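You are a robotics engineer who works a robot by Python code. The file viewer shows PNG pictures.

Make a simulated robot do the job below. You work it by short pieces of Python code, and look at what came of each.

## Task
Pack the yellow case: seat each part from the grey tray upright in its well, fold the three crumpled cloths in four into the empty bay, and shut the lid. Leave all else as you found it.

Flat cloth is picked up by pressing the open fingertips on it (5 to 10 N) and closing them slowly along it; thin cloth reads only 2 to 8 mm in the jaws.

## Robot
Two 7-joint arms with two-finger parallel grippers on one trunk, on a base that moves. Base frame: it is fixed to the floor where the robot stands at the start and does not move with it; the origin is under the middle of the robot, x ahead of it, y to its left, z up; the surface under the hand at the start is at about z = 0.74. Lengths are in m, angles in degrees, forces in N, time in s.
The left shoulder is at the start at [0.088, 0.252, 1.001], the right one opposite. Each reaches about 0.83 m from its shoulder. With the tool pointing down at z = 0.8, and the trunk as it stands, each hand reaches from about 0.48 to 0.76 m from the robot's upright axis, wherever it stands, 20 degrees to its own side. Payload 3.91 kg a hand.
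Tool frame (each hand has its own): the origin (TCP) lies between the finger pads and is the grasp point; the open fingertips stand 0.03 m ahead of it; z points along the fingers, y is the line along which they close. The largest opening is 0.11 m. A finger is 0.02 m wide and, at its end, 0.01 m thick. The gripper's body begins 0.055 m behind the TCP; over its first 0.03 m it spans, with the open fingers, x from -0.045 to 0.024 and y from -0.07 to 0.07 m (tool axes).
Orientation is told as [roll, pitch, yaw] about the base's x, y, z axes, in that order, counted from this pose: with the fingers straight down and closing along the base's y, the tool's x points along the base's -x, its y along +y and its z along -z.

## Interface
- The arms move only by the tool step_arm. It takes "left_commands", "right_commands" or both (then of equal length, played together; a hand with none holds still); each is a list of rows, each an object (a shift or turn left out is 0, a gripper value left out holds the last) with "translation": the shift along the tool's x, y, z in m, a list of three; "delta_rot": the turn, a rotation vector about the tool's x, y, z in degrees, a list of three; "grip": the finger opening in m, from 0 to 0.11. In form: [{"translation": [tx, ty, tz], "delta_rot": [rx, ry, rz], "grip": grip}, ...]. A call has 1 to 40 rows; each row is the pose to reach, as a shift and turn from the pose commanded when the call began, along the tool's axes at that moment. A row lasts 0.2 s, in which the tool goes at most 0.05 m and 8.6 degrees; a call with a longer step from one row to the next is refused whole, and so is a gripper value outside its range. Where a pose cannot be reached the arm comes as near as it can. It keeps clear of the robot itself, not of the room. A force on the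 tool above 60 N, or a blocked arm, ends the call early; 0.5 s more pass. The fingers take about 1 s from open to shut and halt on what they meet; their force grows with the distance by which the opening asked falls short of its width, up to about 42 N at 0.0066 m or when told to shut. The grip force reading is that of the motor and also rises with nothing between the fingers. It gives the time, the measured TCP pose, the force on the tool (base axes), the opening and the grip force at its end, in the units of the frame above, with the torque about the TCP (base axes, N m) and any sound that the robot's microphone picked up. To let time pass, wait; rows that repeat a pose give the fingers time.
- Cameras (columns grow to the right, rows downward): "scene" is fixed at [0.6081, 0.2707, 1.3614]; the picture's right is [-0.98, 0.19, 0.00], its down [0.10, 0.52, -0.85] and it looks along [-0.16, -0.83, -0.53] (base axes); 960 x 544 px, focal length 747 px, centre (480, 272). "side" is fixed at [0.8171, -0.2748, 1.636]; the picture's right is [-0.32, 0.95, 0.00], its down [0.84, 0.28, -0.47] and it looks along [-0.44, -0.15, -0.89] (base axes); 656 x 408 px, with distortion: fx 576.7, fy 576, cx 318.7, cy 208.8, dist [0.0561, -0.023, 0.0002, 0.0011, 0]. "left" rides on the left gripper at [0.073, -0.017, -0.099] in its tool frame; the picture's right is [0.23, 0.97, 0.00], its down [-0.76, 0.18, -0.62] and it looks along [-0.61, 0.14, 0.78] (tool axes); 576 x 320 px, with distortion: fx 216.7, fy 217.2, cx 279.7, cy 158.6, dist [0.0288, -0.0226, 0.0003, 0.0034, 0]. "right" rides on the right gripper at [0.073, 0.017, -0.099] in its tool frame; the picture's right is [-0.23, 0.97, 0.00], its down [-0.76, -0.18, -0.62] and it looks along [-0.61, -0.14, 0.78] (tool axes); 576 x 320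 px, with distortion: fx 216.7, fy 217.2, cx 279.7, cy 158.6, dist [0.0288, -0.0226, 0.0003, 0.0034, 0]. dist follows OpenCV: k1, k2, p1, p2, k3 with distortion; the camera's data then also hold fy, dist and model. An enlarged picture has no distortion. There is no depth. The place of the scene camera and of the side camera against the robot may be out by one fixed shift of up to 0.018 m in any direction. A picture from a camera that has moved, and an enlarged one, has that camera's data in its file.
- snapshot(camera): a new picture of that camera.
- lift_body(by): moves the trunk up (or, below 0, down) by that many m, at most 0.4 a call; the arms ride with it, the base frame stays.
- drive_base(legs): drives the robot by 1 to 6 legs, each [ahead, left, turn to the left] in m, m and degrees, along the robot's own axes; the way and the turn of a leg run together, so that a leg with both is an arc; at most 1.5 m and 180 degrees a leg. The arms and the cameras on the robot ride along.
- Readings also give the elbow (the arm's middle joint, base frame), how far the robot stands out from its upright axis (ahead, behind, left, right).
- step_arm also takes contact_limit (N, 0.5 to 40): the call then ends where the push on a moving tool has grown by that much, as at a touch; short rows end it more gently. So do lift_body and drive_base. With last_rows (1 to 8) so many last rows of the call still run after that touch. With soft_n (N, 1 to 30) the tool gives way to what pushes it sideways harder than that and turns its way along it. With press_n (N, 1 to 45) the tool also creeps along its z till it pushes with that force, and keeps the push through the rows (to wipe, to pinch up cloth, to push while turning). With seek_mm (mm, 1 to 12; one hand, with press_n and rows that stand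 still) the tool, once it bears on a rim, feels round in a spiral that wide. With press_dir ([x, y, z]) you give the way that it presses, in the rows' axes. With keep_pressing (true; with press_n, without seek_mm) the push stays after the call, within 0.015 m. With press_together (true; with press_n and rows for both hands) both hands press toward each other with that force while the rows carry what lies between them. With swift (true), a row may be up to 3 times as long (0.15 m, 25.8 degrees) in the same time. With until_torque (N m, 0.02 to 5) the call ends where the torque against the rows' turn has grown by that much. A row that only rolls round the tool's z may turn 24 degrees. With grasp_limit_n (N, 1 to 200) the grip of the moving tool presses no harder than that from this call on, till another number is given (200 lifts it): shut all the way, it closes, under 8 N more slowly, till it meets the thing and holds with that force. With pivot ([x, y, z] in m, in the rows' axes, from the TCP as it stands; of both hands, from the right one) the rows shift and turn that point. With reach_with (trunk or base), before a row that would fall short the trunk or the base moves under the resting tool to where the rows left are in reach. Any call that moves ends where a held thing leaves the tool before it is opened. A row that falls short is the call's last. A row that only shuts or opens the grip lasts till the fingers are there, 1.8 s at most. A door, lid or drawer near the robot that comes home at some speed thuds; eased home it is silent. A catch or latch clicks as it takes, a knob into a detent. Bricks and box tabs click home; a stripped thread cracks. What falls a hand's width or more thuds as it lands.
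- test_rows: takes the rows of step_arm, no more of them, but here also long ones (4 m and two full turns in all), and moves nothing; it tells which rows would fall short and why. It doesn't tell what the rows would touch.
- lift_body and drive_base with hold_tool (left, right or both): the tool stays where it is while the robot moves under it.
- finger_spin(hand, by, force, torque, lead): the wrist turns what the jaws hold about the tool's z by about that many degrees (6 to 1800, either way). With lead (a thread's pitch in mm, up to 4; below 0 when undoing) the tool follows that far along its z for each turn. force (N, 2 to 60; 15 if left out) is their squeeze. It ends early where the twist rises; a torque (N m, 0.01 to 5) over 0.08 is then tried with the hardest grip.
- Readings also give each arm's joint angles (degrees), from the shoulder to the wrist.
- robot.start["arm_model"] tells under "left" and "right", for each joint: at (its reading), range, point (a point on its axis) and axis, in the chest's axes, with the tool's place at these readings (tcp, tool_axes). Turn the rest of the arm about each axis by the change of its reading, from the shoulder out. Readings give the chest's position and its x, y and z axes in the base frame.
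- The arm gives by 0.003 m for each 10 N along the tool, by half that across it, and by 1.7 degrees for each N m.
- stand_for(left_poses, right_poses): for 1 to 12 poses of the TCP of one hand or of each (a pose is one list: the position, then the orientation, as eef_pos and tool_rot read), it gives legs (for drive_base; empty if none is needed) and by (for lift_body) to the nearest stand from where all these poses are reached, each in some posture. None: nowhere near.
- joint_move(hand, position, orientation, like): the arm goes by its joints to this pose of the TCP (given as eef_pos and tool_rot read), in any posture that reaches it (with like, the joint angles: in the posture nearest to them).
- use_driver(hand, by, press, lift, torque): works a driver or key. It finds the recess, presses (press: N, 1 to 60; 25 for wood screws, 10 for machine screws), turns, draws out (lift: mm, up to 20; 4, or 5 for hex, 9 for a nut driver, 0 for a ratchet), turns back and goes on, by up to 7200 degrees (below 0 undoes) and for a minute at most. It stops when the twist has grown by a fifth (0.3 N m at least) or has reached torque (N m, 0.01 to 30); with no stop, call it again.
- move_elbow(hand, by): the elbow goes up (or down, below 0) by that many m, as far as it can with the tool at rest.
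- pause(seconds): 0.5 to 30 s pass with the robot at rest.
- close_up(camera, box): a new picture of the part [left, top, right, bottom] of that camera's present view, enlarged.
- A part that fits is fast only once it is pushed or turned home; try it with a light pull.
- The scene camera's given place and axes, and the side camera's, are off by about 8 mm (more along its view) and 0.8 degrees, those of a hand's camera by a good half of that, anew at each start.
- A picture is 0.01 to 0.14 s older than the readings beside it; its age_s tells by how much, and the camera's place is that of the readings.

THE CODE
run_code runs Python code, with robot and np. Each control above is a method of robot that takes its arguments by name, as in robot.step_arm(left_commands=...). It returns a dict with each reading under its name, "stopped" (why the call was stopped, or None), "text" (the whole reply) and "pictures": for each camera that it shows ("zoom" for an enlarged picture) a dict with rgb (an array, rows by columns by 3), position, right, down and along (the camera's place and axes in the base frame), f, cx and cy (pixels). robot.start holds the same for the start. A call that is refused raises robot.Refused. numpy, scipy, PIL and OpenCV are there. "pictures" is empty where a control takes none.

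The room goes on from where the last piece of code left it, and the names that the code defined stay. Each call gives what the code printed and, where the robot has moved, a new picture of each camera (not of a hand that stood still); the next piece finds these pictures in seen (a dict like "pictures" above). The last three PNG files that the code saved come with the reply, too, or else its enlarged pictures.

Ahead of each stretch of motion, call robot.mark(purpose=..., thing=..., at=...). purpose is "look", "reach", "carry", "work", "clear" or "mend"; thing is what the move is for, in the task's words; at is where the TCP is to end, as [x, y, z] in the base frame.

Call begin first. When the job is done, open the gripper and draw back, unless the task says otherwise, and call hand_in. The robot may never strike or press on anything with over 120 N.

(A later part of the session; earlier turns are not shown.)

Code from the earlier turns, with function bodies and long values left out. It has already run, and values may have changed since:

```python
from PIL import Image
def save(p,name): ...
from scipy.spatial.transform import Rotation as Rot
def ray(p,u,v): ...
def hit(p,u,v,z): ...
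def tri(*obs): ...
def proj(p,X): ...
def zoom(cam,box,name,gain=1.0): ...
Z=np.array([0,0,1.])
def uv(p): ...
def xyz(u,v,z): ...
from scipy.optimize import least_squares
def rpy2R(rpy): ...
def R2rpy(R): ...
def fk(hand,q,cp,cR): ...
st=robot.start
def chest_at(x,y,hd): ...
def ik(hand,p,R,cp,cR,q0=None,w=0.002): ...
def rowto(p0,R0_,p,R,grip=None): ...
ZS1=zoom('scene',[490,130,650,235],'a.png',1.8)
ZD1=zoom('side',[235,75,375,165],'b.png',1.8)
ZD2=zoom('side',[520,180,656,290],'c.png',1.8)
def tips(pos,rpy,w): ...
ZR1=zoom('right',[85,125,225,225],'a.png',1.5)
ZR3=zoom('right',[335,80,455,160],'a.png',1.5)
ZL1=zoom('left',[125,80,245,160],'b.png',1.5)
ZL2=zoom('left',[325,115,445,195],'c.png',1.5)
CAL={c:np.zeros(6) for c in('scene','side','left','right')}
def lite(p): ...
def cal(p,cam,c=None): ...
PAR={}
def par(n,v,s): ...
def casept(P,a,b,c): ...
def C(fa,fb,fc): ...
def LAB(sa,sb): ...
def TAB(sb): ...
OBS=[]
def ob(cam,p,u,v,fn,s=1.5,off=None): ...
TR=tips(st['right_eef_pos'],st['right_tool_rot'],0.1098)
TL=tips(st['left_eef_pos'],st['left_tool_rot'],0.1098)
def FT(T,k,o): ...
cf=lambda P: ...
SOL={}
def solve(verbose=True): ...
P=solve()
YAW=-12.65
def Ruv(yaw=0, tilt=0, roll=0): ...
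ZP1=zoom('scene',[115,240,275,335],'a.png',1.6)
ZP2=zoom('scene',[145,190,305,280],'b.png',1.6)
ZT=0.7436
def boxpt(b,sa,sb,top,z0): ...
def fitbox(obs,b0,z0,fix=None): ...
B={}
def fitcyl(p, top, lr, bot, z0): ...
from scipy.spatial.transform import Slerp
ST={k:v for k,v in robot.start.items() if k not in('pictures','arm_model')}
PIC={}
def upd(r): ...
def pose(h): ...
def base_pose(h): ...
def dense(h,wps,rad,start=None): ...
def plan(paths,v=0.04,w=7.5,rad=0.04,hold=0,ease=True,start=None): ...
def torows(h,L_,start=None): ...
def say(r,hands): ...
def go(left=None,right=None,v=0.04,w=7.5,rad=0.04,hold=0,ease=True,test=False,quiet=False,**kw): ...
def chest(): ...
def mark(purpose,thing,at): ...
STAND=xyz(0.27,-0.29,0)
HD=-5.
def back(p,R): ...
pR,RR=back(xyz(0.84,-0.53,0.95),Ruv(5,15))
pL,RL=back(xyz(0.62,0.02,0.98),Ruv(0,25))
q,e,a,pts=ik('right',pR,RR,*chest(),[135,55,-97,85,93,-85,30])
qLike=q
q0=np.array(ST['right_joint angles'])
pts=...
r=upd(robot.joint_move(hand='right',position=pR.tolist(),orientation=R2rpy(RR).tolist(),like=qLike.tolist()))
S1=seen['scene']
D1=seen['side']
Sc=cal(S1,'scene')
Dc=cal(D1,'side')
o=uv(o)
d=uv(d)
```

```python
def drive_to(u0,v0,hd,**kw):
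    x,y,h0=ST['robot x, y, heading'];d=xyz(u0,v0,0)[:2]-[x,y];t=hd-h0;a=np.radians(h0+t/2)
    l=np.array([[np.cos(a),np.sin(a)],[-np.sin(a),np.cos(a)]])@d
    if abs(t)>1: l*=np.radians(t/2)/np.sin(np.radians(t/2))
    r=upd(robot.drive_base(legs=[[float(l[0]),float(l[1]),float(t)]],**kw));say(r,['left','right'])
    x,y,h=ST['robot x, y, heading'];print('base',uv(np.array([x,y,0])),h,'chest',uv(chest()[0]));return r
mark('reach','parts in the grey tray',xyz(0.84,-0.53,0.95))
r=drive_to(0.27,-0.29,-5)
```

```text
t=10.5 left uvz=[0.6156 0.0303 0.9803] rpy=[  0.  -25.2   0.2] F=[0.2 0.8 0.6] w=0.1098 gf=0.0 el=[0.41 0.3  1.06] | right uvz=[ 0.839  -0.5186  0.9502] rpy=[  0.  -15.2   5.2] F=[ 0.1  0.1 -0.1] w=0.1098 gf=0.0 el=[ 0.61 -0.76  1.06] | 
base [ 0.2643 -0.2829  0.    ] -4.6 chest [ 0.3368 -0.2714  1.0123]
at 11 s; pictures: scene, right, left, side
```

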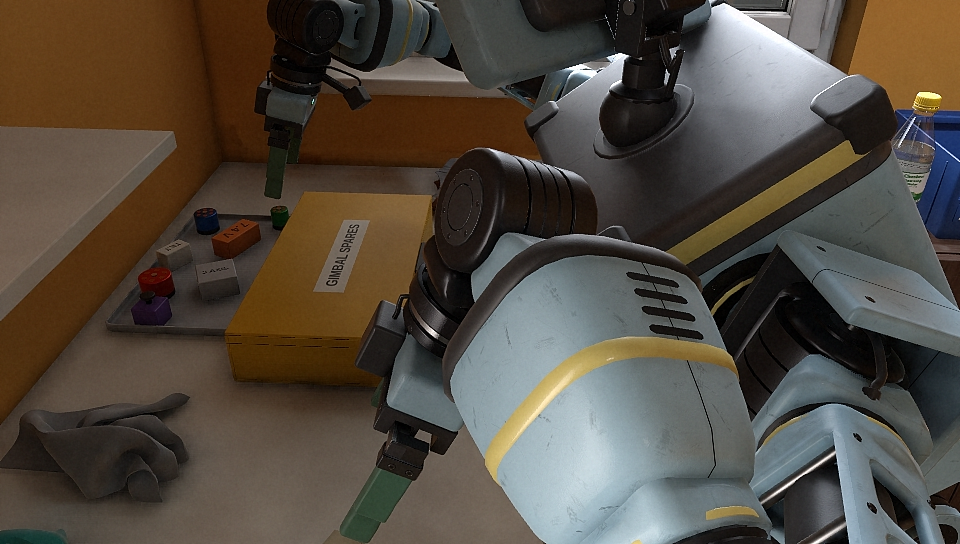

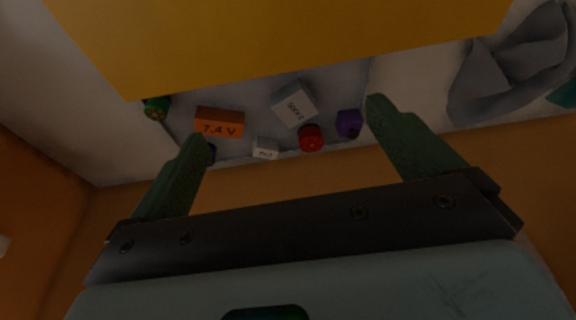

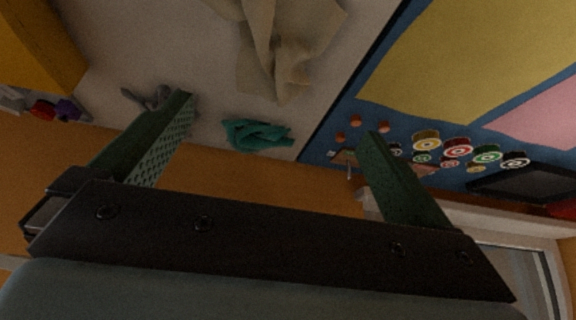

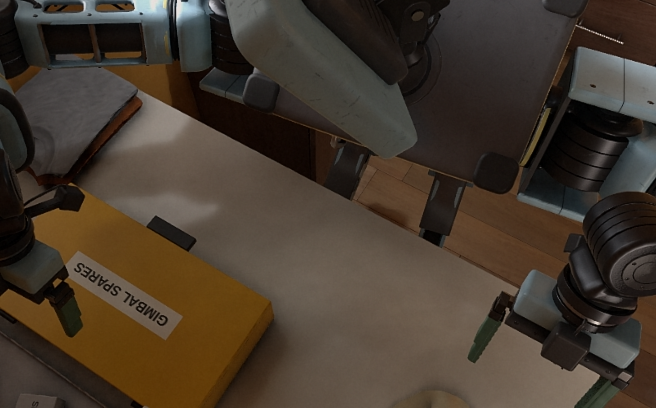

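```python
from PIL import ImageDraw
PT={n:dict(kind='box',b=B[n][0].copy(),z0=ZT) for n in B}
PT['blue']=dict(kind='cyl',b=np.array([1.0371,-0.6788,0,0.0375,0.0375,0.0313]),z0=ZT)
PT['green']=dict(kind='cyl',b=np.array([0.9179,-0.6965,0,0.029,0.029,0.0324]),z0=ZT)
PT['red']=dict(kind='cyl',b=np.array([1.0422,-0.488,0,0.045,0.045,0.0283]),z0=ZT)
def outline(pt,top):
    b=pt['b']
    if pt['kind']=='box': return np.array([boxpt(b,sa,sb,top,pt['z0']) for sa,sb in((1,1),(1,-1),(-1,-1),(-1,1),(1,1))])
    return np.array([xyz(b[0]+b[3]/2*np.cos(a),b[1]+b[3]/2*np.sin(a),pt['z0']+top*b[5]) for a in np.linspace(0,2*np.pi,37)])
def show(p,cam,name,lines=(),gain=1.6,sc=None,pts=(),grid=None):
    im=255*(np.asarray(p['rgb']).astype(float)/255)**(1/gain);I=Image.fromarray(im.astype(np.uint8))
    sc=sc or (2 if I.width<700 else 1)
    I=I.resize((I.width*sc,I.height*sc),Image.BICUBIC);d=ImageDraw.Draw(I);pc=cal(p,cam)
    for L_ in lines:
        q=(np.atleast_2d(proj(pc,L_))+.5)*sc-.5;d.line([tuple(x) for x in q],fill=(0,255,255),width=1)
    for X in pts:
        q=(proj(pc,X)+.5)*sc-.5;d.ellipse([q[0]-2,q[1]-2,q[0]+2,q[1]+2],outline=(255,0,255))
    I.save(name)
def zat(cam,X,half,hy=None):
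    p=robot.snapshot(camera=cam)['pictures'][cam];q=np.atleast_2d(proj(cal(p,cam),X));c=(q.min(0)+q.max(0))/2;H,W=p['rgb'].shape[:2]
    hy=hy or half*H/W
    box=[max(0,c[0]-half),max(0,c[1]-hy),min(W,c[0]+half),min(H,c[1]+hy)]
    return robot.close_up(camera=cam,box=[int(round(x)) for x in box])['pictures']['zoom']
ZR4=robot.close_up(camera='right',box=[130,70,270,170])['pictures']['zoom']
ZR5=robot.close_up(camera='right',box=[245,70,385,170])['pictures']['zoom']
ls=[outline(PT[n],1) for n in PT]+[np.array([C(1,0,1)(P),C(1,1,1)(P),C(0,1,1)(P)])]
show(ZR4,'right','a.png',ls,2);show(ZR5,'right','b.png',ls,2)
ZL3=robot.close_up(camera='left',box=[110,0,370,170])['pictures']['zoom'];show(ZL3,'left','c.png')
```

```text
at 11 s; pictures: a.png, b.png, c.png
```

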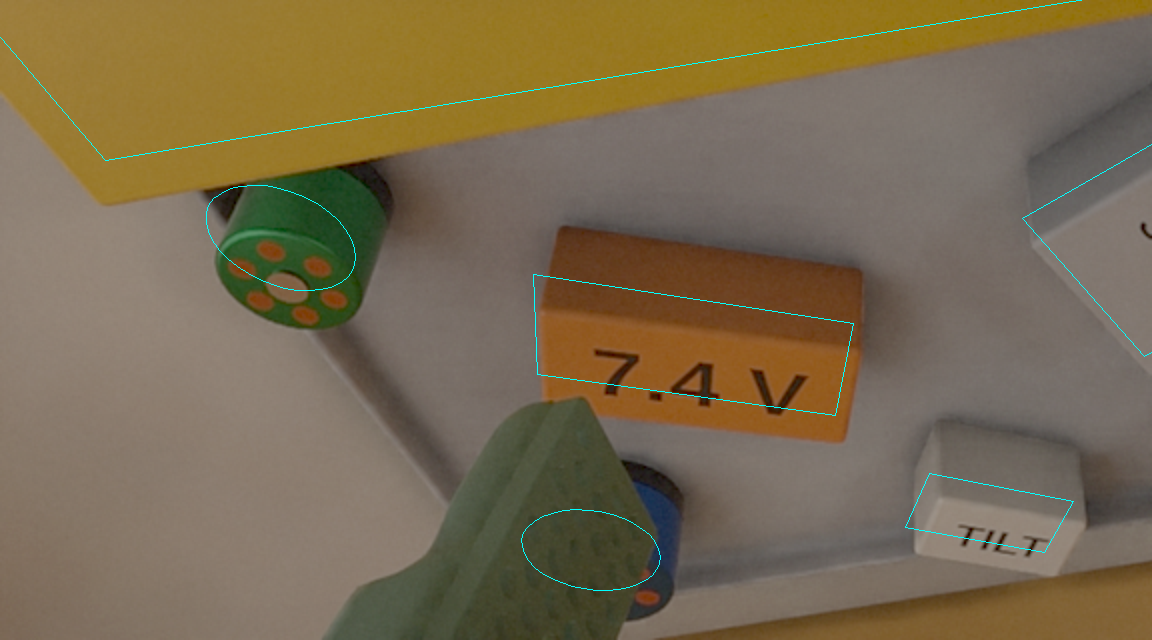

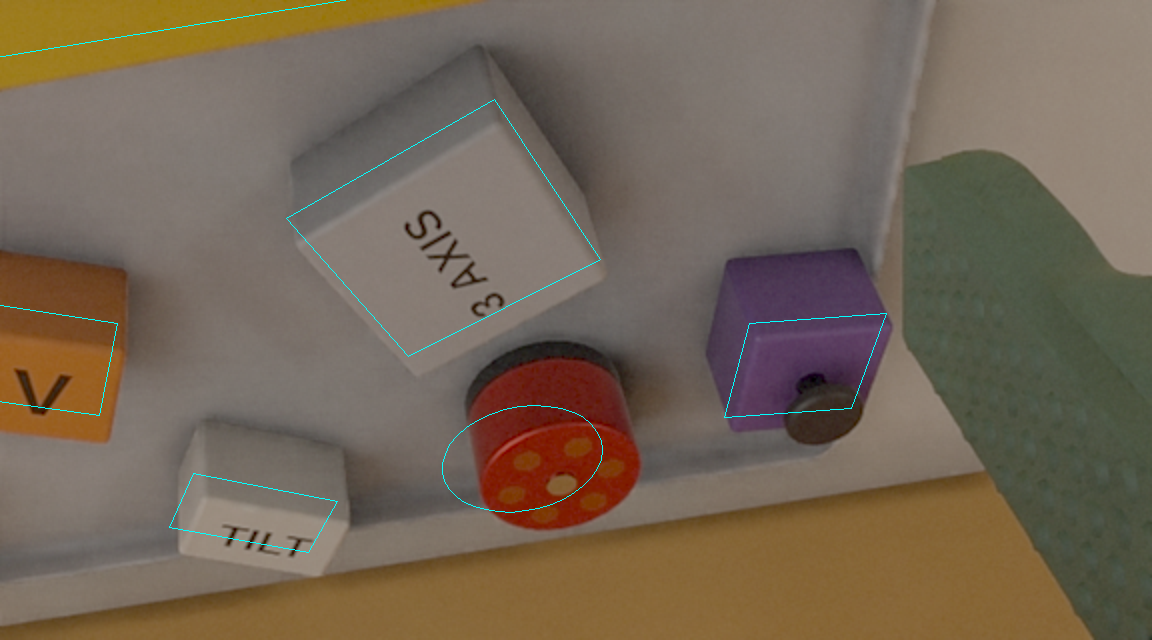

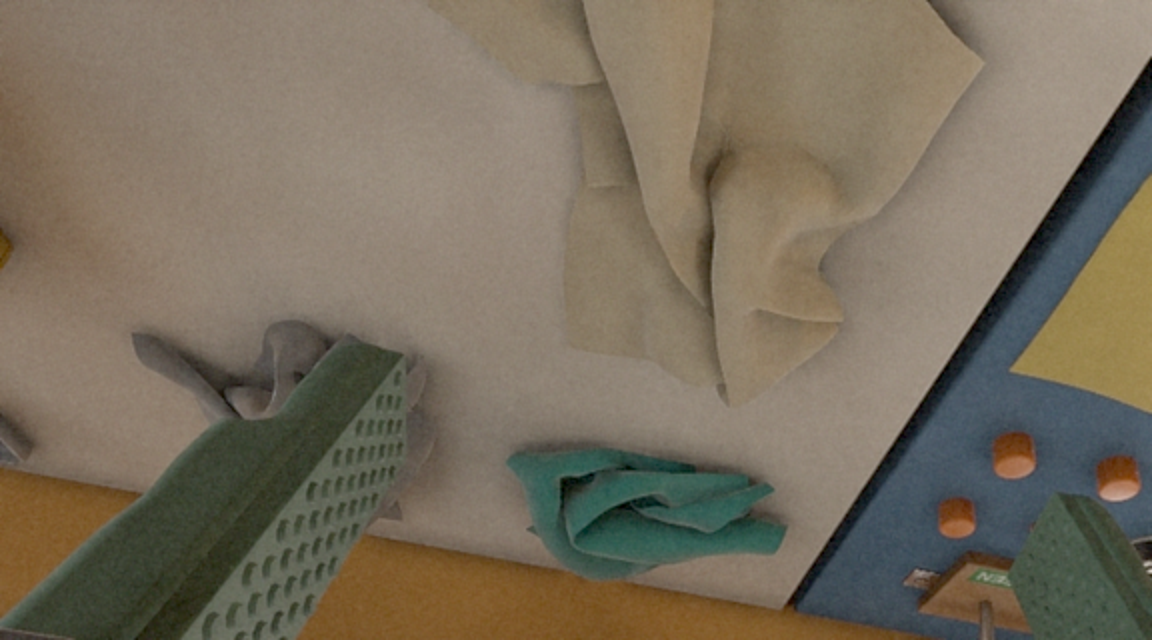

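```python
TR1=tips(ST['right_eef_pos'],ST['right_tool_rot'],0.1098);TL1=tips(ST['left_eef_pos'],ST['left_tool_rot'],0.1098)
ZS5=zat('scene',np.array(list(TR1.values())),80);ZD5=zat('side',np.array(list(TR1.values())),60);ZD6=zat('side',np.array([TL1[k] for k in TL1 if k[0]==-1]),55)
show(ZS5,'scene','a.png',pts=list(TR1.values()),gain=2);show(ZD5,'side','b.png',pts=list(TR1.values()),gain=2);show(ZD6,'side','c.png',pts=list(TL1.values()),gain=2)
for z,c,T in((ZS5,'scene',TR1),(ZD5,'side',TR1),(ZD6,'side',TL1)): print({k:proj(cal(z,c),v).round(0).tolist() for k,v in T.items()})
```

```text
{(-1, -1, 0): [483.0, 160.0], (-1, -1, 1): [491.0, 143.0], (-1, 1, 0): [568.0, 180.0], (-1, 1, 1): [574.0, 163.0], (1, -1, 0): [391.0, 362.0], (1, -1, 1): [382.0, 382.0], (1, 1, 0): [484.0, 382.0], (1, 1, 1): [476.0, 403.0]}
{(-1, -1, 0): [30.0, 131.0], (-1, -1, 1): [-4.0, 113.0], (-1, 1, 0): [98.0, 68.0], (-1, 1, 1): [64.0, 50.0], (1, -1, 0): [420.0, 342.0], (1, -1, 1): [457.0, 361.0], (1, 1, 0): [483.0, 272.0], (1, 1, 1): [519.0, 291.0]}
{(-1, -1, 0): [336.0, 254.0], (-1, -1, 1): [288.0, 226.0], (-1, 1, 0): [365.0, 183.0], (-1, 1, 1): [317.0, 156.0], (1, -1, 0): [897.0, 572.0], (1, -1, 1): [950.0, 603.0], (1, 1, 0): [913.0, 491.0], (1, 1, 1): [966.0, 521.0]}
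at 11 s; pictures: a.png, b.png, c.png
```

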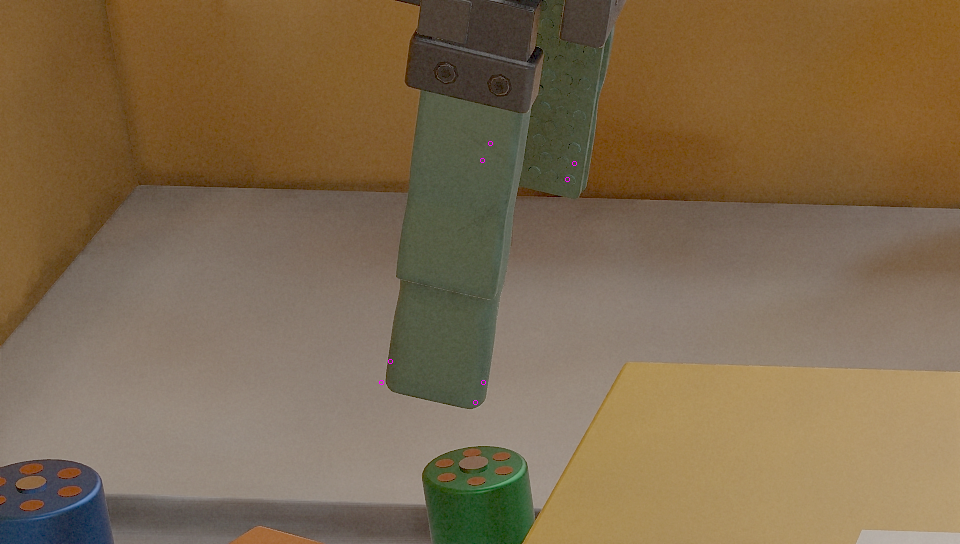

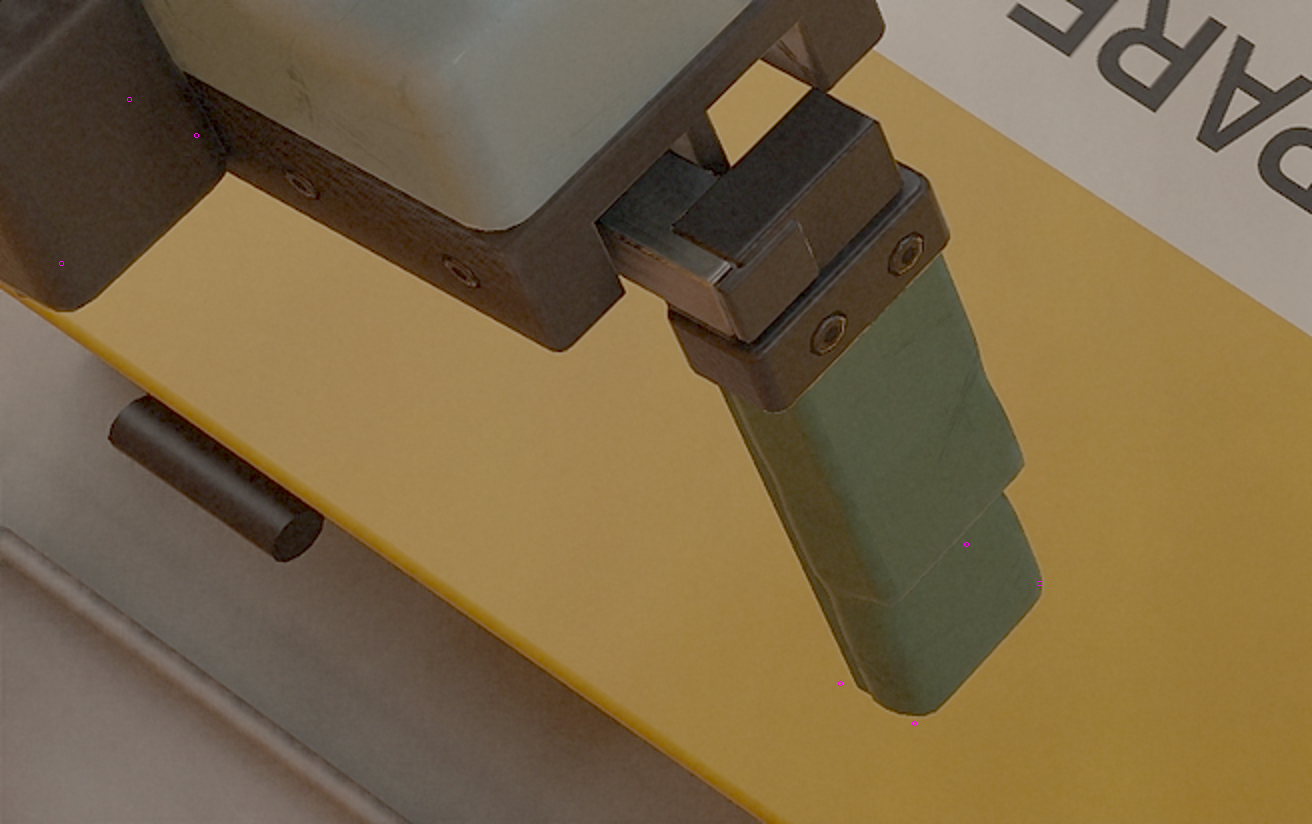

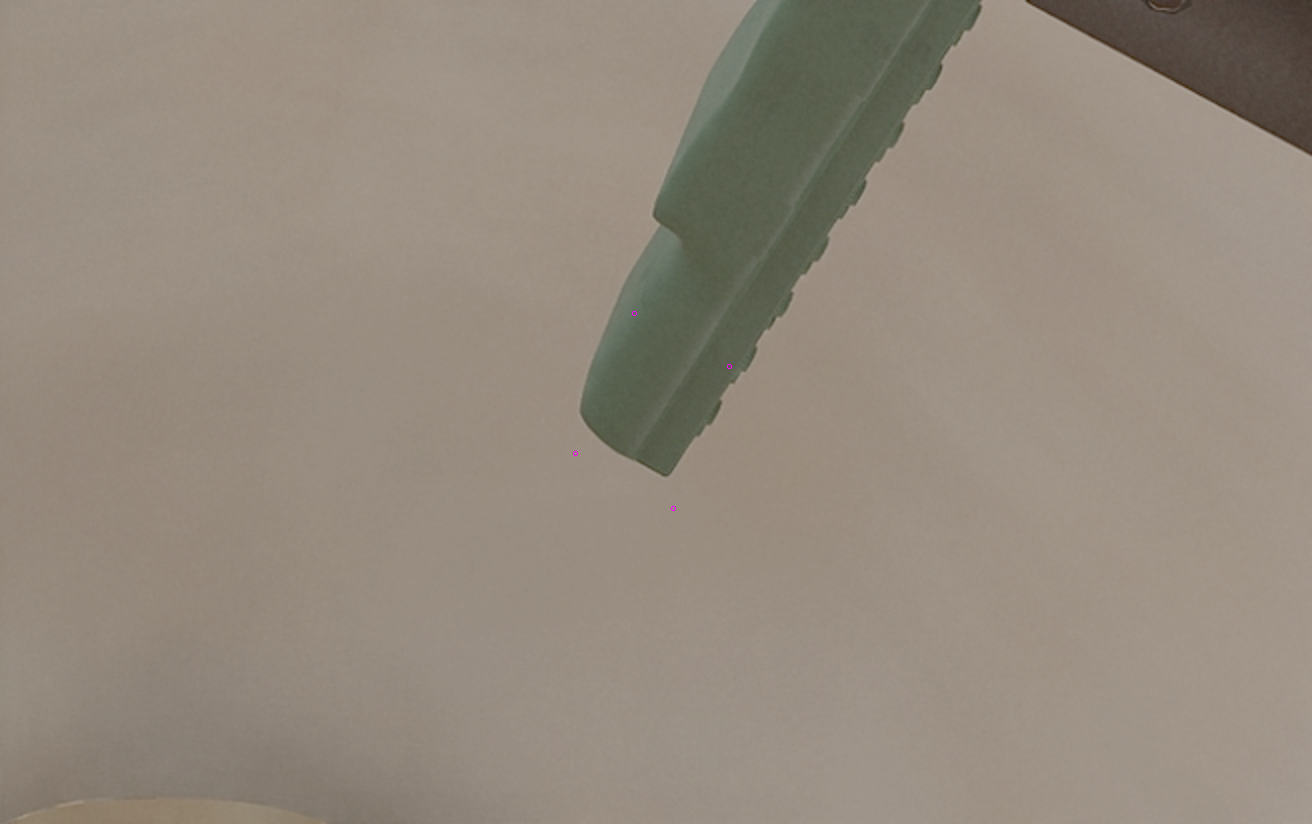

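```python
TCP={'offR0':np.array(st['right_eef_pos']),'offL0':np.array(st['left_eef_pos']),'offR1':np.array(ST['right_eef_pos']),'offL1':np.array(ST['left_eef_pos'])}
for k in TCP: par(k,np.zeros(6),[.0025]*3+[.005]*3);SOL.pop(k,None)
def fwd(P,o,X): return TCP[o]+Rot.from_rotvec(P[o][3:]).apply(X-TCP[o])+P[o][:3]
def inv(P,o,X): return TCP[o]+Rot.from_rotvec(-P[o][3:]).apply(X-TCP[o]-P[o][:3])
def FT(T,k,o): return lambda P:fwd(P,o,T[k])
old=OBS[17:];OBS=[]
for k,(a,b) in {(-1,-1,0):(301,256),(-1,1,0):(385,251),(1,-1,1):(445,505),(1,1,1):(537,498)}.items(): ob('scene',ZS1,a,b,FT(TR,k,'offR0'),4)
for k,(a,b) in {(-1,-1,0):(131,253),(-1,1,0):(154,200),(1,-1,0):(488,351)}.items(): ob('side',ZD1,a,b,FT(TR,k,'offR0'),3)
for k,(a,b) in {(-1,-1,0):(243,231),(1,-1,0):(584,327)}.items(): ob('side',ZD2,a,b,FT(TL,k,'offL0'),3)
for z,k,(a,b) in [(ZR1,(-1,-1,0),(474,93)),(ZR1,(-1,1,0),(435,20)),(ZR3,(1,-1,0),(173,173)),(ZR3,(1,1,0),(174,61))]: ob('right',z,a,b,FT(TR,k,'offR0'),2,'offR0')
for z,k,(a,b) in [(ZL1,(-1,-1,0),(324,168)),(ZL1,(-1,1,0),(322,52)),(ZL2,(1,-1,0),(168,152)),(ZL2,(1,1,0),(219,60))]: ob('left',z,a,b,FT(TL,k,'offL0'),2,'offL0')
OBS+=old
for k,(a,b) in {(-1,1,0):(579,199),(1,-1,1):(384,391),(1,1,1):(483,412)}.items(): ob('scene',ZS5,a,b,FT(TR1,k,'offR1'),4)
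for k,(a,b) in {(1,-1,0):(429,344),(1,-1,1):(463,362),(1,1,1):(524,297)}.items(): ob('side',ZD5,a,b,FT(TR1,k,'offR1'),3)
ob('side',ZD6,333,238,FT(TL1,(-1,-1,0),'offL1'),3)
ob('right',ZR4,52,103,C(1,1,1),1.5,'offR1')
par('zt',0.003,0.001)
for n in B: par(n,B[n][0],[1,1,100,1,1,1])
def BP(n,k): return lambda P:boxpt(P[n],*k,P['z0'][0]+P['zt'][0])
for n,z,L_ in [('grey',ZP1,[((1,-1,1),480,146),((-1,-1,1),696,107),((-1,1,1),723,207),((1,1,1),497,251),((1,1,0),520,352),((-1,1,0),739,309)]),
 ('purple',ZP1,[((1,1,1),112,398),((-1,1,1),250,408),((-1,-1,1),327,329),((-1,-1,0),351,435)]),
 ('white',ZP2,[((1,1,1),65,367),((-1,1,1),132,393),((-1,-1,1),268,323),((1,-1,1),204,298),((-1,-1,0),288,425),((-1,1,0),157,498)]),
 ('orange',ZP2,[((1,1,1),398,292),((-1,1,1),496,318),((-1,-1,1),683,201),((1,-1,1),589,176),((-1,-1,0),698,300),((1,1,0),417,393)])]:
    for k,a,b in L_: ob('scene',z,a,b,BP(n,k),2)
for n,z,L_ in [('orange',ZR4,[((-1,-1,0),562,225),((-1,1,0),862,268),((1,1,1),845,443),((-1,-1,1),540,308),((-1,1,1),863,349)]),
 ('white',ZR5,[((-1,-1,0),203,420),((-1,1,0),343,445),((1,1,1),322,577),((1,-1,1),178,553),((-1,1,1),351,524)]),
 ('grey',ZR5,[((-1,1,0),481,44),((-1,-1,0),291,162),((-1,-1,1),296,245),((1,-1,1),417,376),((1,1,1),608,275),((-1,1,1),502,121)]),
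 ('purple',ZR5,[((-1,-1,0),728,258),((-1,1,0),855,247),((-1,1,1),893,325),((1,-1,1),731,432)])]:
    for k,a,b in L_: ob('right',z,a/2,b/2,BP(n,k),1.5,'offR1')
for n,(a,b),z,(c,d),z2 in [('green',(804,113),ZP2,(287,287),ZR4),('red',(246,197),ZP1,(562,485),ZR5)]:
    par(n+'_top',[*PT[n]['b'][:2],0.775],1);fn=(lambda n:lambda P:xyz(*P[n+'_top']))(n)
    ob('scene',z,a,b,fn,1.5);ob('right',z2,c/2,d/2,fn,1,'offR1')
def solve(verbose=True,only=None):
    names=list(PAR);x0=np.concatenate([SOL.get(n,PAR[n][0]) for n in names]);xp=np.concatenate([PAR[n][0] for n in names]);sg=np.concatenate([PAR[n][1] for n in names])
    def unpack(x):
        P={};i=0
        for n in names: k=len(PAR[n][0]);P[n]=x[i:i+k];i+=k
        return P
    def res(x):
        P=unpack(x);r=[];cache={}
        for cam,p,u,v,fn,s,off in OBS:
            X=fn(P)
            if off: X=inv(P,off,X)
            key=(cam,p['cx'],p['cy'],p['f'],tuple(p['position']))
            if key not in cache: cache[key]=cal(p,cam,P[cam])
            r.append((proj(cache[key],X)-[u,v])/s)
        return np.r_[np.concatenate(r),(x-xp)/sg]
    s=least_squares(res,x0,x_scale='jac',loss='soft_l1',f_scale=2,max_nfev=25)
    P=unpack(s.x);SOL.update(P)
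    cov=np.linalg.pinv(s.jac.T@s.jac,1e-15);sd=unpack(np.sqrt(np.diag(cov)))
    for c in CAL: CAL[c]=P[c]
    r=s.fun[:2*len(OBS)].reshape(-1,2)
    if verbose:
        for n in names:
            if only is None or n in only: print(n,P[n],'+-',sd[n])
        print('rms',np.sqrt((r**2).mean()),'worst',[(int(i),OBS[i][0],r[i].round(1).tolist()) for i in np.argsort(-np.abs(r).max(1))[:4]])
    return P
P=solve()
a1=cal(ZP1,'scene');a2=cal(ZP2,'scene');ZT=P['z0'][0]+P['zt'][0]
print('blue',uv(hit(a2,359,132,P['green_top'][2]-0.001)),fitcyl(a2,108,(290,432),271,ZT),fitcyl(a2,95,(752,859),246,ZT))
print('offR1 uv',uv(P['offR1'][:3]))
```

```text
scene [-0.0027  0.012   0.0016  0.0059 -0.012  -0.0193] +- [0.0029 0.0021 0.0033 0.0016 0.003  0.0023]
side [-0.004   0.0067  0.0144  0.0059 -0.0058 -0.0042] +- [0.0035 0.0031 0.003  0.0037 0.0042 0.0029]
left [-0.0011 -0.0011  0.0078 -0.0013 -0.0011 -0.0005] +- [0.0007 0.0007 0.0004 0.0046 0.0043 0.0027]
right [-0.0017 -0.0001 -0.0006  0.0056 -0.0011  0.0056] +- [0.0006 0.0006 0.0005 0.0037 0.0033 0.0026]
case [  0.5794  -0.4373 -12.6156   0.3855   0.208    0.0753] +- [0.0015 0.0015 0.1895 0.0016 0.0009 0.0006]
z0 [0.7417] +- [0.0019]
lab [0.0397 0.1979] +- [0.0004 0.0011]
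tab [ 0.0241  0.0788 -0.0002] +- [0.0004 0.0009 0.0005]
corner [0.4412 0.0629] +- [0.0021 0.0024]
offR0 [ 0.0028  0.0017  0.0013  0.0029 -0.0018 -0.0014] +- [0.0016 0.0015 0.0017 0.0032 0.0037 0.0034]
offL0 [-0.0011 -0.0013  0.0015  0.001  -0.0007  0.0002] +- [0.0018 0.0018 0.002  0.0043 0.0047 0.0047]
offR1 [-0.0001  0.0003 -0.0027  0.0172  0.0051 -0.012 ] +- [0.0018 0.0018 0.0017 0.004  0.0037 0.0042]
offL1 [-0.002  -0.0008  0.0004 -0.0002  0.0002 -0.0005] +- [0.0017 0.0015 0.0024 0.005  0.005  0.005 ]
zt [0.0038] +- [0.0007]
grey [ 0.9576 -0.4999 25.0833  0.0532  0.0529  0.0302] +- [0.0023 0.0022 0.3765 0.0004 0.0005 0.0004]
purple [ 1.0176 -0.4126 -6.3237  0.0347  0.0343  0.0303] +- [0.0024 0.0023 0.7938 0.0006 0.0006 0.0005]
white [  1.046   -0.5626 -28.6767   0.0245   0.0424   0.0306] +- [0.0026 0.0027 0.7001 0.0006 0.0005 0.0004]
orange [  0.9684  -0.6206 -23.2468   0.0327   0.0724   0.0304] +- [0.0025 0.0026 0.429  0.0005 0.0005 0.0004]
green_top [ 0.9187 -0.6942  0.7795] +- [0.0026 0.0031 0.0021]
red_top [ 1.0385 -0.4785  0.7798] +- [0.0025 0.0024 0.002 ]
rms 0.5315031816539909 worst [(43, 'right', [-2.9, -0.4]), (31, 'side', [-0.1, -1.7]), (61, 'scene', [0.5, 1.3]), (56, 'scene', [-1.2, 0.7])]
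blue [ 1.0377 -0.6765  0.7785] [ 1.0372 -0.6759  0.0186  0.0313] [ 0.9183 -0.6939  0.0145  0.0324]
offR1 uv [-0.0002  0.0003 -0.0027]
at 11 s; pictures: none, as the robot has not moved
```

```python
for n in B: PT[n]['b']=P[n].copy()
PT['green']['b'][:2]=P['green_top'][:2];PT['red']['b'][:2]=P['red_top'][:2];PT['red']['b'][5]=0.032;PT['blue']['b'][:2]=[1.0375,-0.6762]
for n in PT: PT[n]['z0']=ZT
NAME=dict(grey='grey 3 AXIS part',orange='orange 7.4 V part',white='white TILT part',purple='purple part',red='red part',blue='blue part',green='green part')
ZG=0.769;HELD={}
def gpose(u_,v_,z,yaw,tilt,d=0.022):
    R=Ruv(yaw,tilt);return xyz(u_,v_,z)-d*R[:,2],R
def grip(h,wd,n=1,**kw):
    r=upd(robot.step_arm(**{h+'_commands':[{'grip':float(wd)}]*n},**kw));return r
def pick(n,yaw,tilt,via=(),h='right',zg=ZG,extra=0.02,test=False):
    b=PT[n]['b'];p,R=gpose(b[0],b[1],zg,yaw,tilt)
    wd=b[4] if PT[n]['kind']=='cyl' or abs(np.cos(np.radians(yaw-b[2])))>.7 else b[3]
    op=wd+extra
    wps=[(x[0],x[1],op) for x in via]+[(p+Z*0.075,R,op),(p+Z*0.03,R,op),(p,R,op)]
    if test: return go(**{h:wps},test=True)
    mark('reach',NAME[n],p)
    r=go(**{h:wps},v=[0.045]*(len(wps)-2)+[0.035,0.018],quiet=True)
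    if r.get('stopped'): return False
    r=grip(h,0,grasp_limit_n=18);say(r,[h])
    HELD[h]=dict(n=n,yaw=yaw,tilt=tilt,dz=zg-PT[n]['z0'],wd=wd)
    return abs(ST[h+'_gripper_width']-wd)<0.005
def stage(u_,v_,yaw,via,h='right',zs=0.7417,zl=0.885,test=False):
    H=HELD[h];n=H['n'];p0,Rc=pose(h);p,R=gpose(u_,v_,zs+H['dz'],yaw,H['tilt'])
    up=p0.copy();up[2]=zl;ab=p.copy();ab[2]=zl
    Rm=lambda f:Ruv(H['yaw']+f*(yaw-H['yaw']),H['tilt'])
    wps=[(up,Rc)]+[(xyz(a,b,zl),Rm((i+1)/(len(via)+1))) for i,(a,b) in enumerate(via)]+[(ab,R),(p+Z*0.006,R)]
    if test: return go(**{h:wps},test=True)
    mark('carry',NAME[n],p)
    r=go(**{h:wps},v=[0.035]+[0.045]*(len(wps)-2)+[0.032],rad=0.035,quiet=True)
    if r.get('stopped'): return False
    r=go(**{h:[(p-Z*0.008,R)]},v=0.003,ease=False,contact_limit=3)
    pz=pose(h)[0];g=uv(pz+0.022*pose(h)[1][:,2]);print('set down at',g,'surface told z',round(g[2]-H['dz'],4))
    PT[n]['b'][:2]=g[:2];PT[n]['b'][2]+=yaw-H['yaw'];PT[n]['z0']=0.7417;PT[n]['zs']=g[2]-H['dz']
    return bool(r.get('stopped'))
def release(h='right',extra=0.016):
    H=HELD.pop(h);mark('clear',NAME[H['n']],pose(h)[0]+Z*0.08);grip(h,H['wd']+extra)
print(pick('grey',25,0))
stage(0.645,-0.228,0,[(0.74,-0.40)],test=True);
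```

```text
t=14.0 right uvz=[ 0.9583 -0.4999  0.7904] rpy=[ 0.1  0.  25.1] F=[-0.   0.1 -0.2] w=0.0536 gf=15.6 el=[ 0.69 -0.66  1.  ] | 
   > right joints allow a turn about the tool's z of: [160.0, -180.0]
True
16 rows: every row is in reach
at 14 s; pictures: scene, right, side
```

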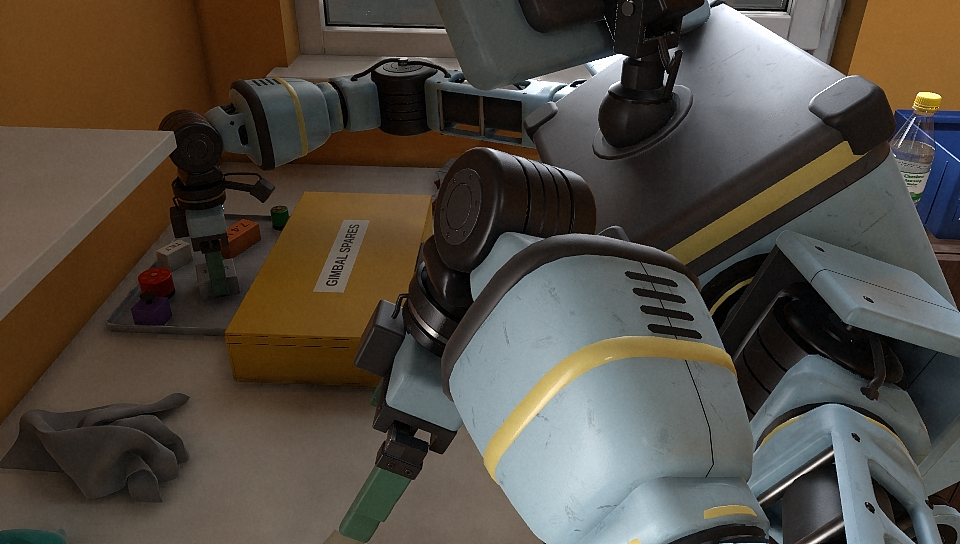

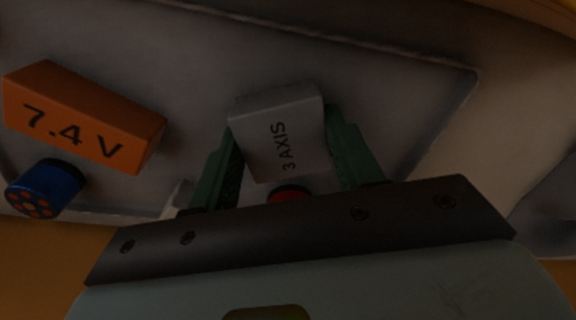

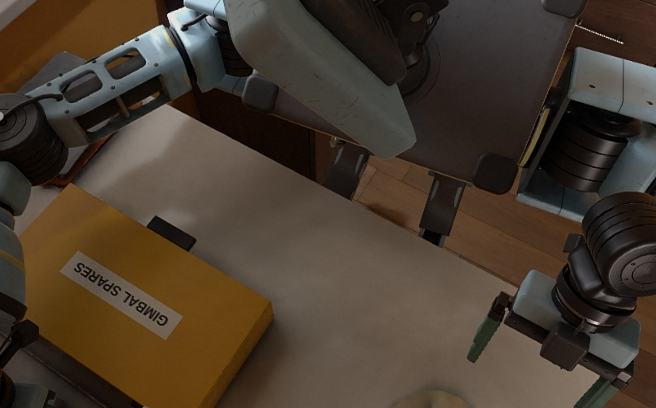

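```python
print(stage(0.645,-0.228,0,[(0.74,-0.40)]))
print(ST['right_joint angles'])
```

```text
t=19.6 STOPPED: stopped in row 5 (right hand): the force on the tool changed by as much as was asked; the commanded pose now lies on the row's line, as far along as the tool got | right uvz=[ 0.6453 -0.2274  0.7815] rpy=[ 0.1 -0.1  0.1] F=[ 0.2 -0.1  0.1] w=0.0536 gf=15.6 el=[ 0.72 -0.52  1.02] | 
   > right joints allow a turn about the tool's z of: [60.0, -280.0] / stopped in row 5 (right hand): the force on the tool changed by as much as was asked; the commanded pose now lies on the row's line, as far along as the tool got
set down at [ 0.6453 -0.2274  0.7595] surface told z 0.736
True
[129.8, 13.8, -99.2, 116.4, 89.8, -80.9, 110.4]
at 20 s; pictures: scene, right, side
```

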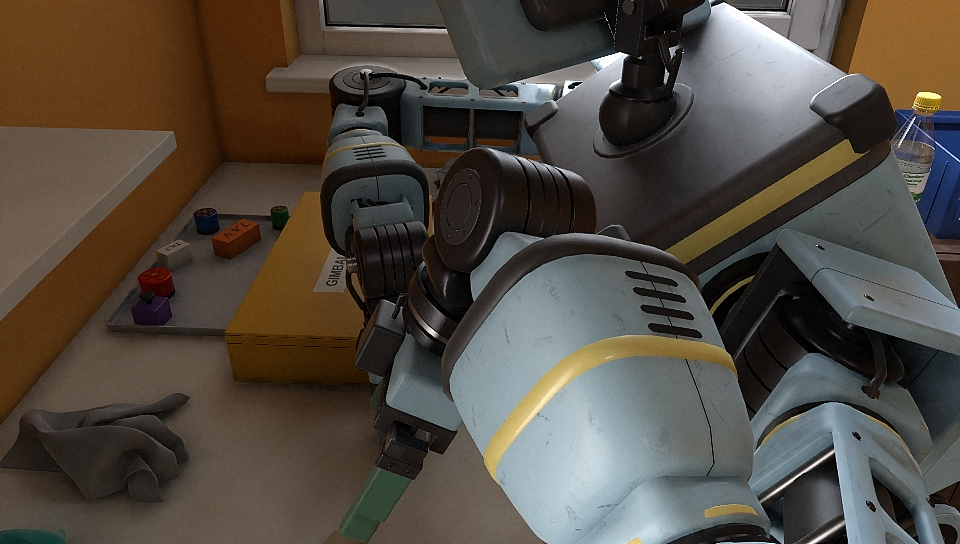

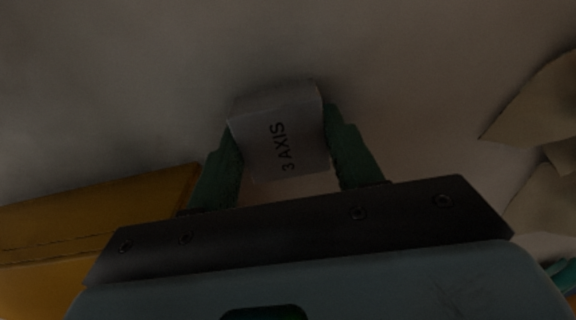

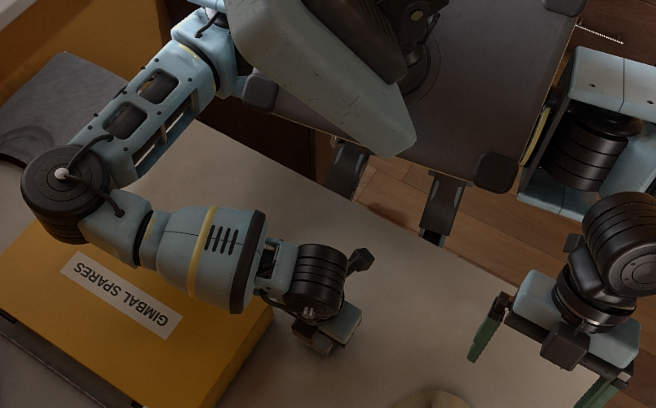

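```python
ZG=0.772
release()
p,R=pose('right')
via=[(np.r_[p[:2],0.87],R),(xyz(0.76,-0.41,0.885),Ruv(-3,5))]
print(pick('purple',-6.3,10,via,zg=ZG))
stage(0.765,-0.235,0,[(0.77,-0.42)],test=True);
```

```text
t=25.0 right uvz=[ 1.0127 -0.4134  0.7936] rpy=[ -0.3 -10.1  -6.5] F=[ 0.  -0.1  0.1] w=0.0353 gf=14.7 el=[ 0.72 -0.57  1.  ] | 
   > right joints allow a turn about the tool's z of: [120.0, -210.0]
True
16 rows: every row is in reach
at 25 s; pictures: scene, right, side
```

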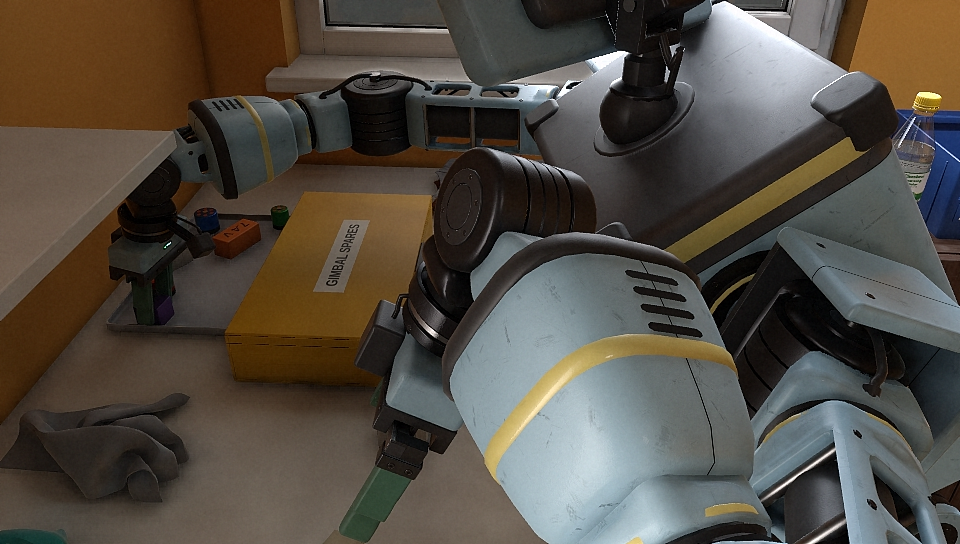

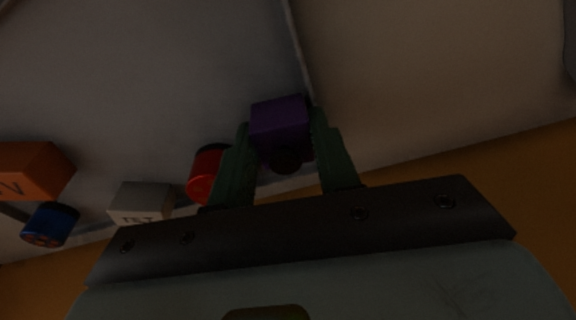

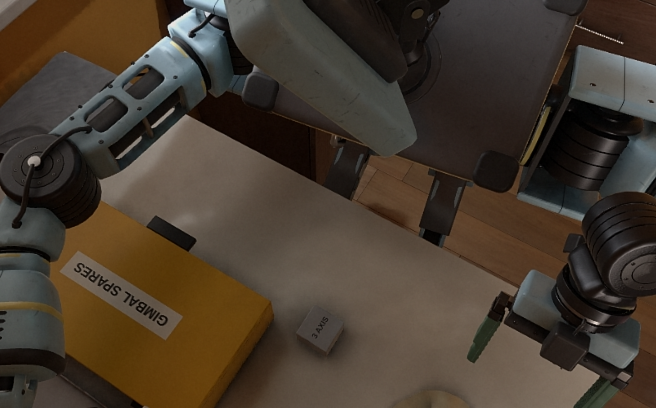

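```python
def leave(h='right',z=0.87):
    p,R=pose(h);return (np.r_[p[:2],z],R)
ok=stage(0.765,-0.235,0,[(0.77,-0.42)],zs=0.7365)
if ok:
    release()
    print(pick('red',0,12,[leave(),(xyz(0.78,-0.42,0.885),Ruv(0,11))],zg=ZG))
    stage(0.705,-0.235,0,[(0.77,-0.42)],test=True);
```

```text
t=30.0 STOPPED: stopped in row 5 (right hand): the force on the tool changed by as much as was asked; the commanded pose now lies on the row's line, as far along as the tool got | right uvz=[ 0.7612 -0.2354  0.785 ] rpy=[  0.1 -10.   -0. ] F=[-0.1 -0.   0.3] w=0.0353 gf=15.1 el=[ 0.72 -0.54  1.02] | 
   > right joints allow a turn about the tool's z of: [90.0, -260.0] / stopped in row 5 (right hand): the force on the tool changed by as much as was asked; the commanded pose now lies on the row's line, as far along as the tool got
set down at [ 0.7651 -0.2354  0.7633] surface told z 0.7368
t=35.8 right uvz=[ 1.0344 -0.4783  0.7928] rpy=[ -0.1 -11.7  -0. ] F=[-0.   0.2  0. ] w=0.0445 gf=15.5 el=[ 0.71 -0.6   1.  ] | 
   > right joints allow a turn about the tool's z of: [140.0, -200.0]
True
17 rows: every row is in reach
at 36 s; pictures: scene, right, side
```

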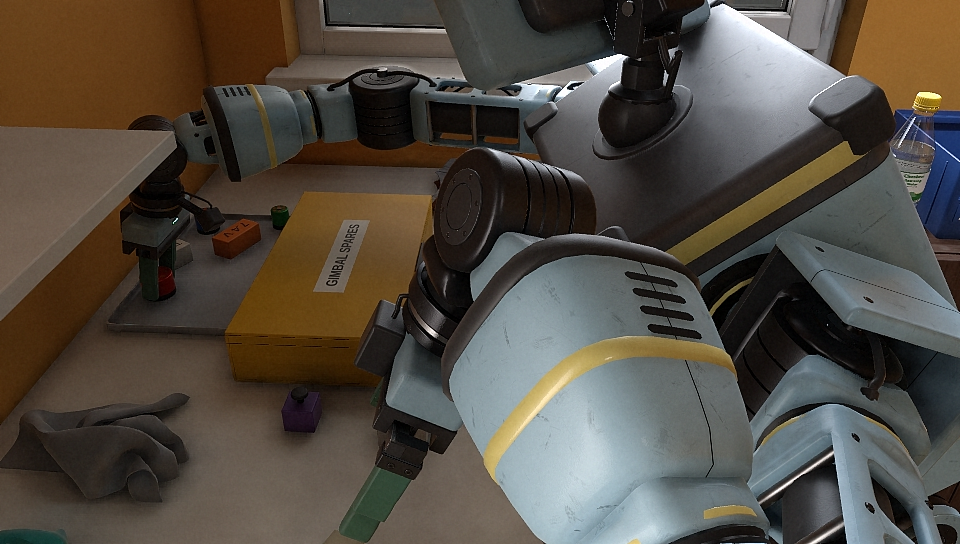

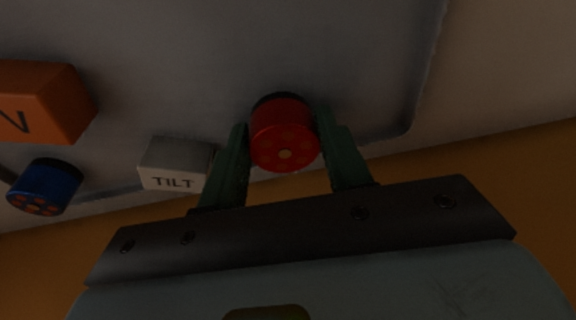

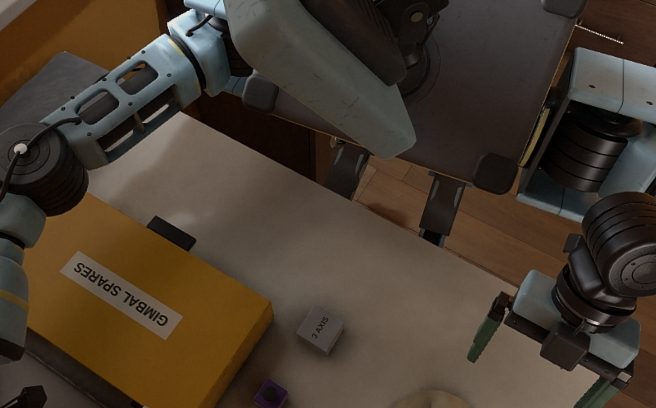

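```python
ok=stage(0.710,-0.235,0,[(0.77,-0.42)],zs=0.7355)
if ok:
    release()
    print(pick('orange',-23.2,0,[leave(),(xyz(0.77,-0.43,0.885),Ruv(-10,6))],zg=ZG))
    stage(0.695,-0.14,0,[(0.74,-0.40)],test=True);
```

```text
t=40.9 STOPPED: stopped in row 4 (right hand): the force on the tool changed by as much as was asked; the commanded pose now lies on the row's line, as far along as the tool got | right uvz=[ 0.705  -0.2353  0.7828] rpy=[  0.1 -12.1   0.3] F=[0.1 0.  0.3] w=0.0445 gf=14.7 el=[ 0.72 -0.53  1.02] | 
   > right joints allow a turn about the tool's z of: [70.0, -280.0] / stopped in row 4 (right hand): the force on the tool changed by as much as was asked; the commanded pose now lies on the row's line, as far along as the tool got
set down at [ 0.7097 -0.2353  0.7613] surface told z 0.7348
t=46.7 right uvz=[ 0.9697 -0.6195  0.7947] rpy=[ -0.1   0.1 -23.1] F=[ 0.1  0.1 -0.1] w=0.0737 gf=15.6 el=[ 0.67 -0.7   1.  ] | 
   > right joints allow a turn about the tool's z of: [130.0, -210.0]
True
20 rows: every row is in reach
at 47 s; pictures: scene, right, side
```

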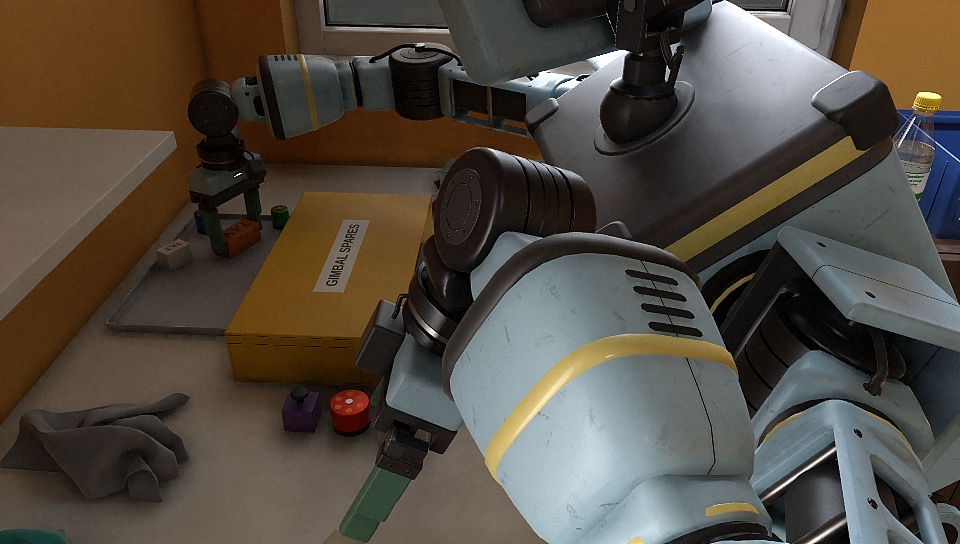

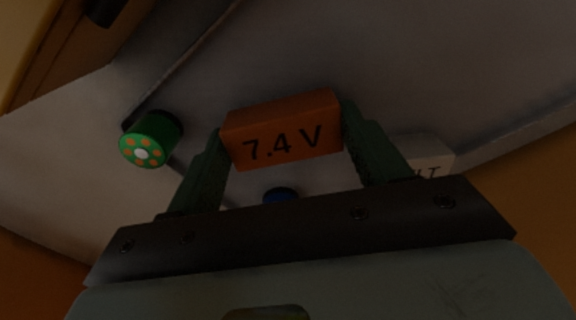

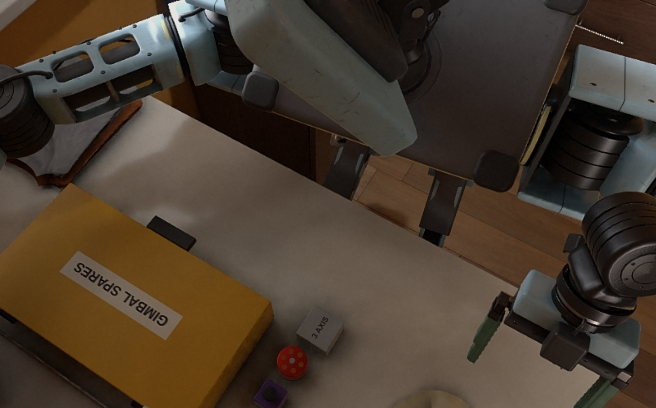

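```python
ok=stage(0.695,-0.14,0,[(0.74,-0.40)],zs=0.7365)
if ok:
    release(extra=0.014)
    via=[leave(),(xyz(0.76,-0.41,0.885),Ruv(-12,9))]
    r=pick('white',-28.7,18,via,zg=ZG,test=True)
    if 'every row' in r['text']:
        print(pick('white',-28.7,18,via,zg=ZG))
        stage(0.765,-0.14,0,[(0.77,-0.42)],test=True);
```

```text
t=52.1 STOPPED: stopped in row 3 (right hand): the force on the tool changed by as much as was asked; the commanded pose now lies on the row's line, as far along as the tool got | right uvz=[ 0.6948 -0.14    0.7864] rpy=[-0.2  0.1 -0. ] F=[-0.2  0.1  0.1] w=0.0737 gf=15.3 el=[ 0.71 -0.45  1.01] | 
   > right joints allow a turn about the tool's z of: [70.0, -270.0] / stopped in row 3 (right hand): the force on the tool changed by as much as was asked; the commanded pose now lies on the row's line, as far along as the tool got
set down at [ 0.6948 -0.1401  0.7644] surface told z 0.7379
20 rows: every row is in reach
t=58.4 right uvz=[ 1.0403 -0.5586  0.7931] rpy=[  0.4 -18.2 -28.7] F=[-0.  -0.3 -0.2] w=0.0433 gf=15.6 el=[ 0.7  -0.64  1.  ] | 
   > right joints allow a turn about the tool's z of: [110.0, -230.0]
True
20 rows: every row is in reach
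at 58 s; pictures: scene, right, side
```

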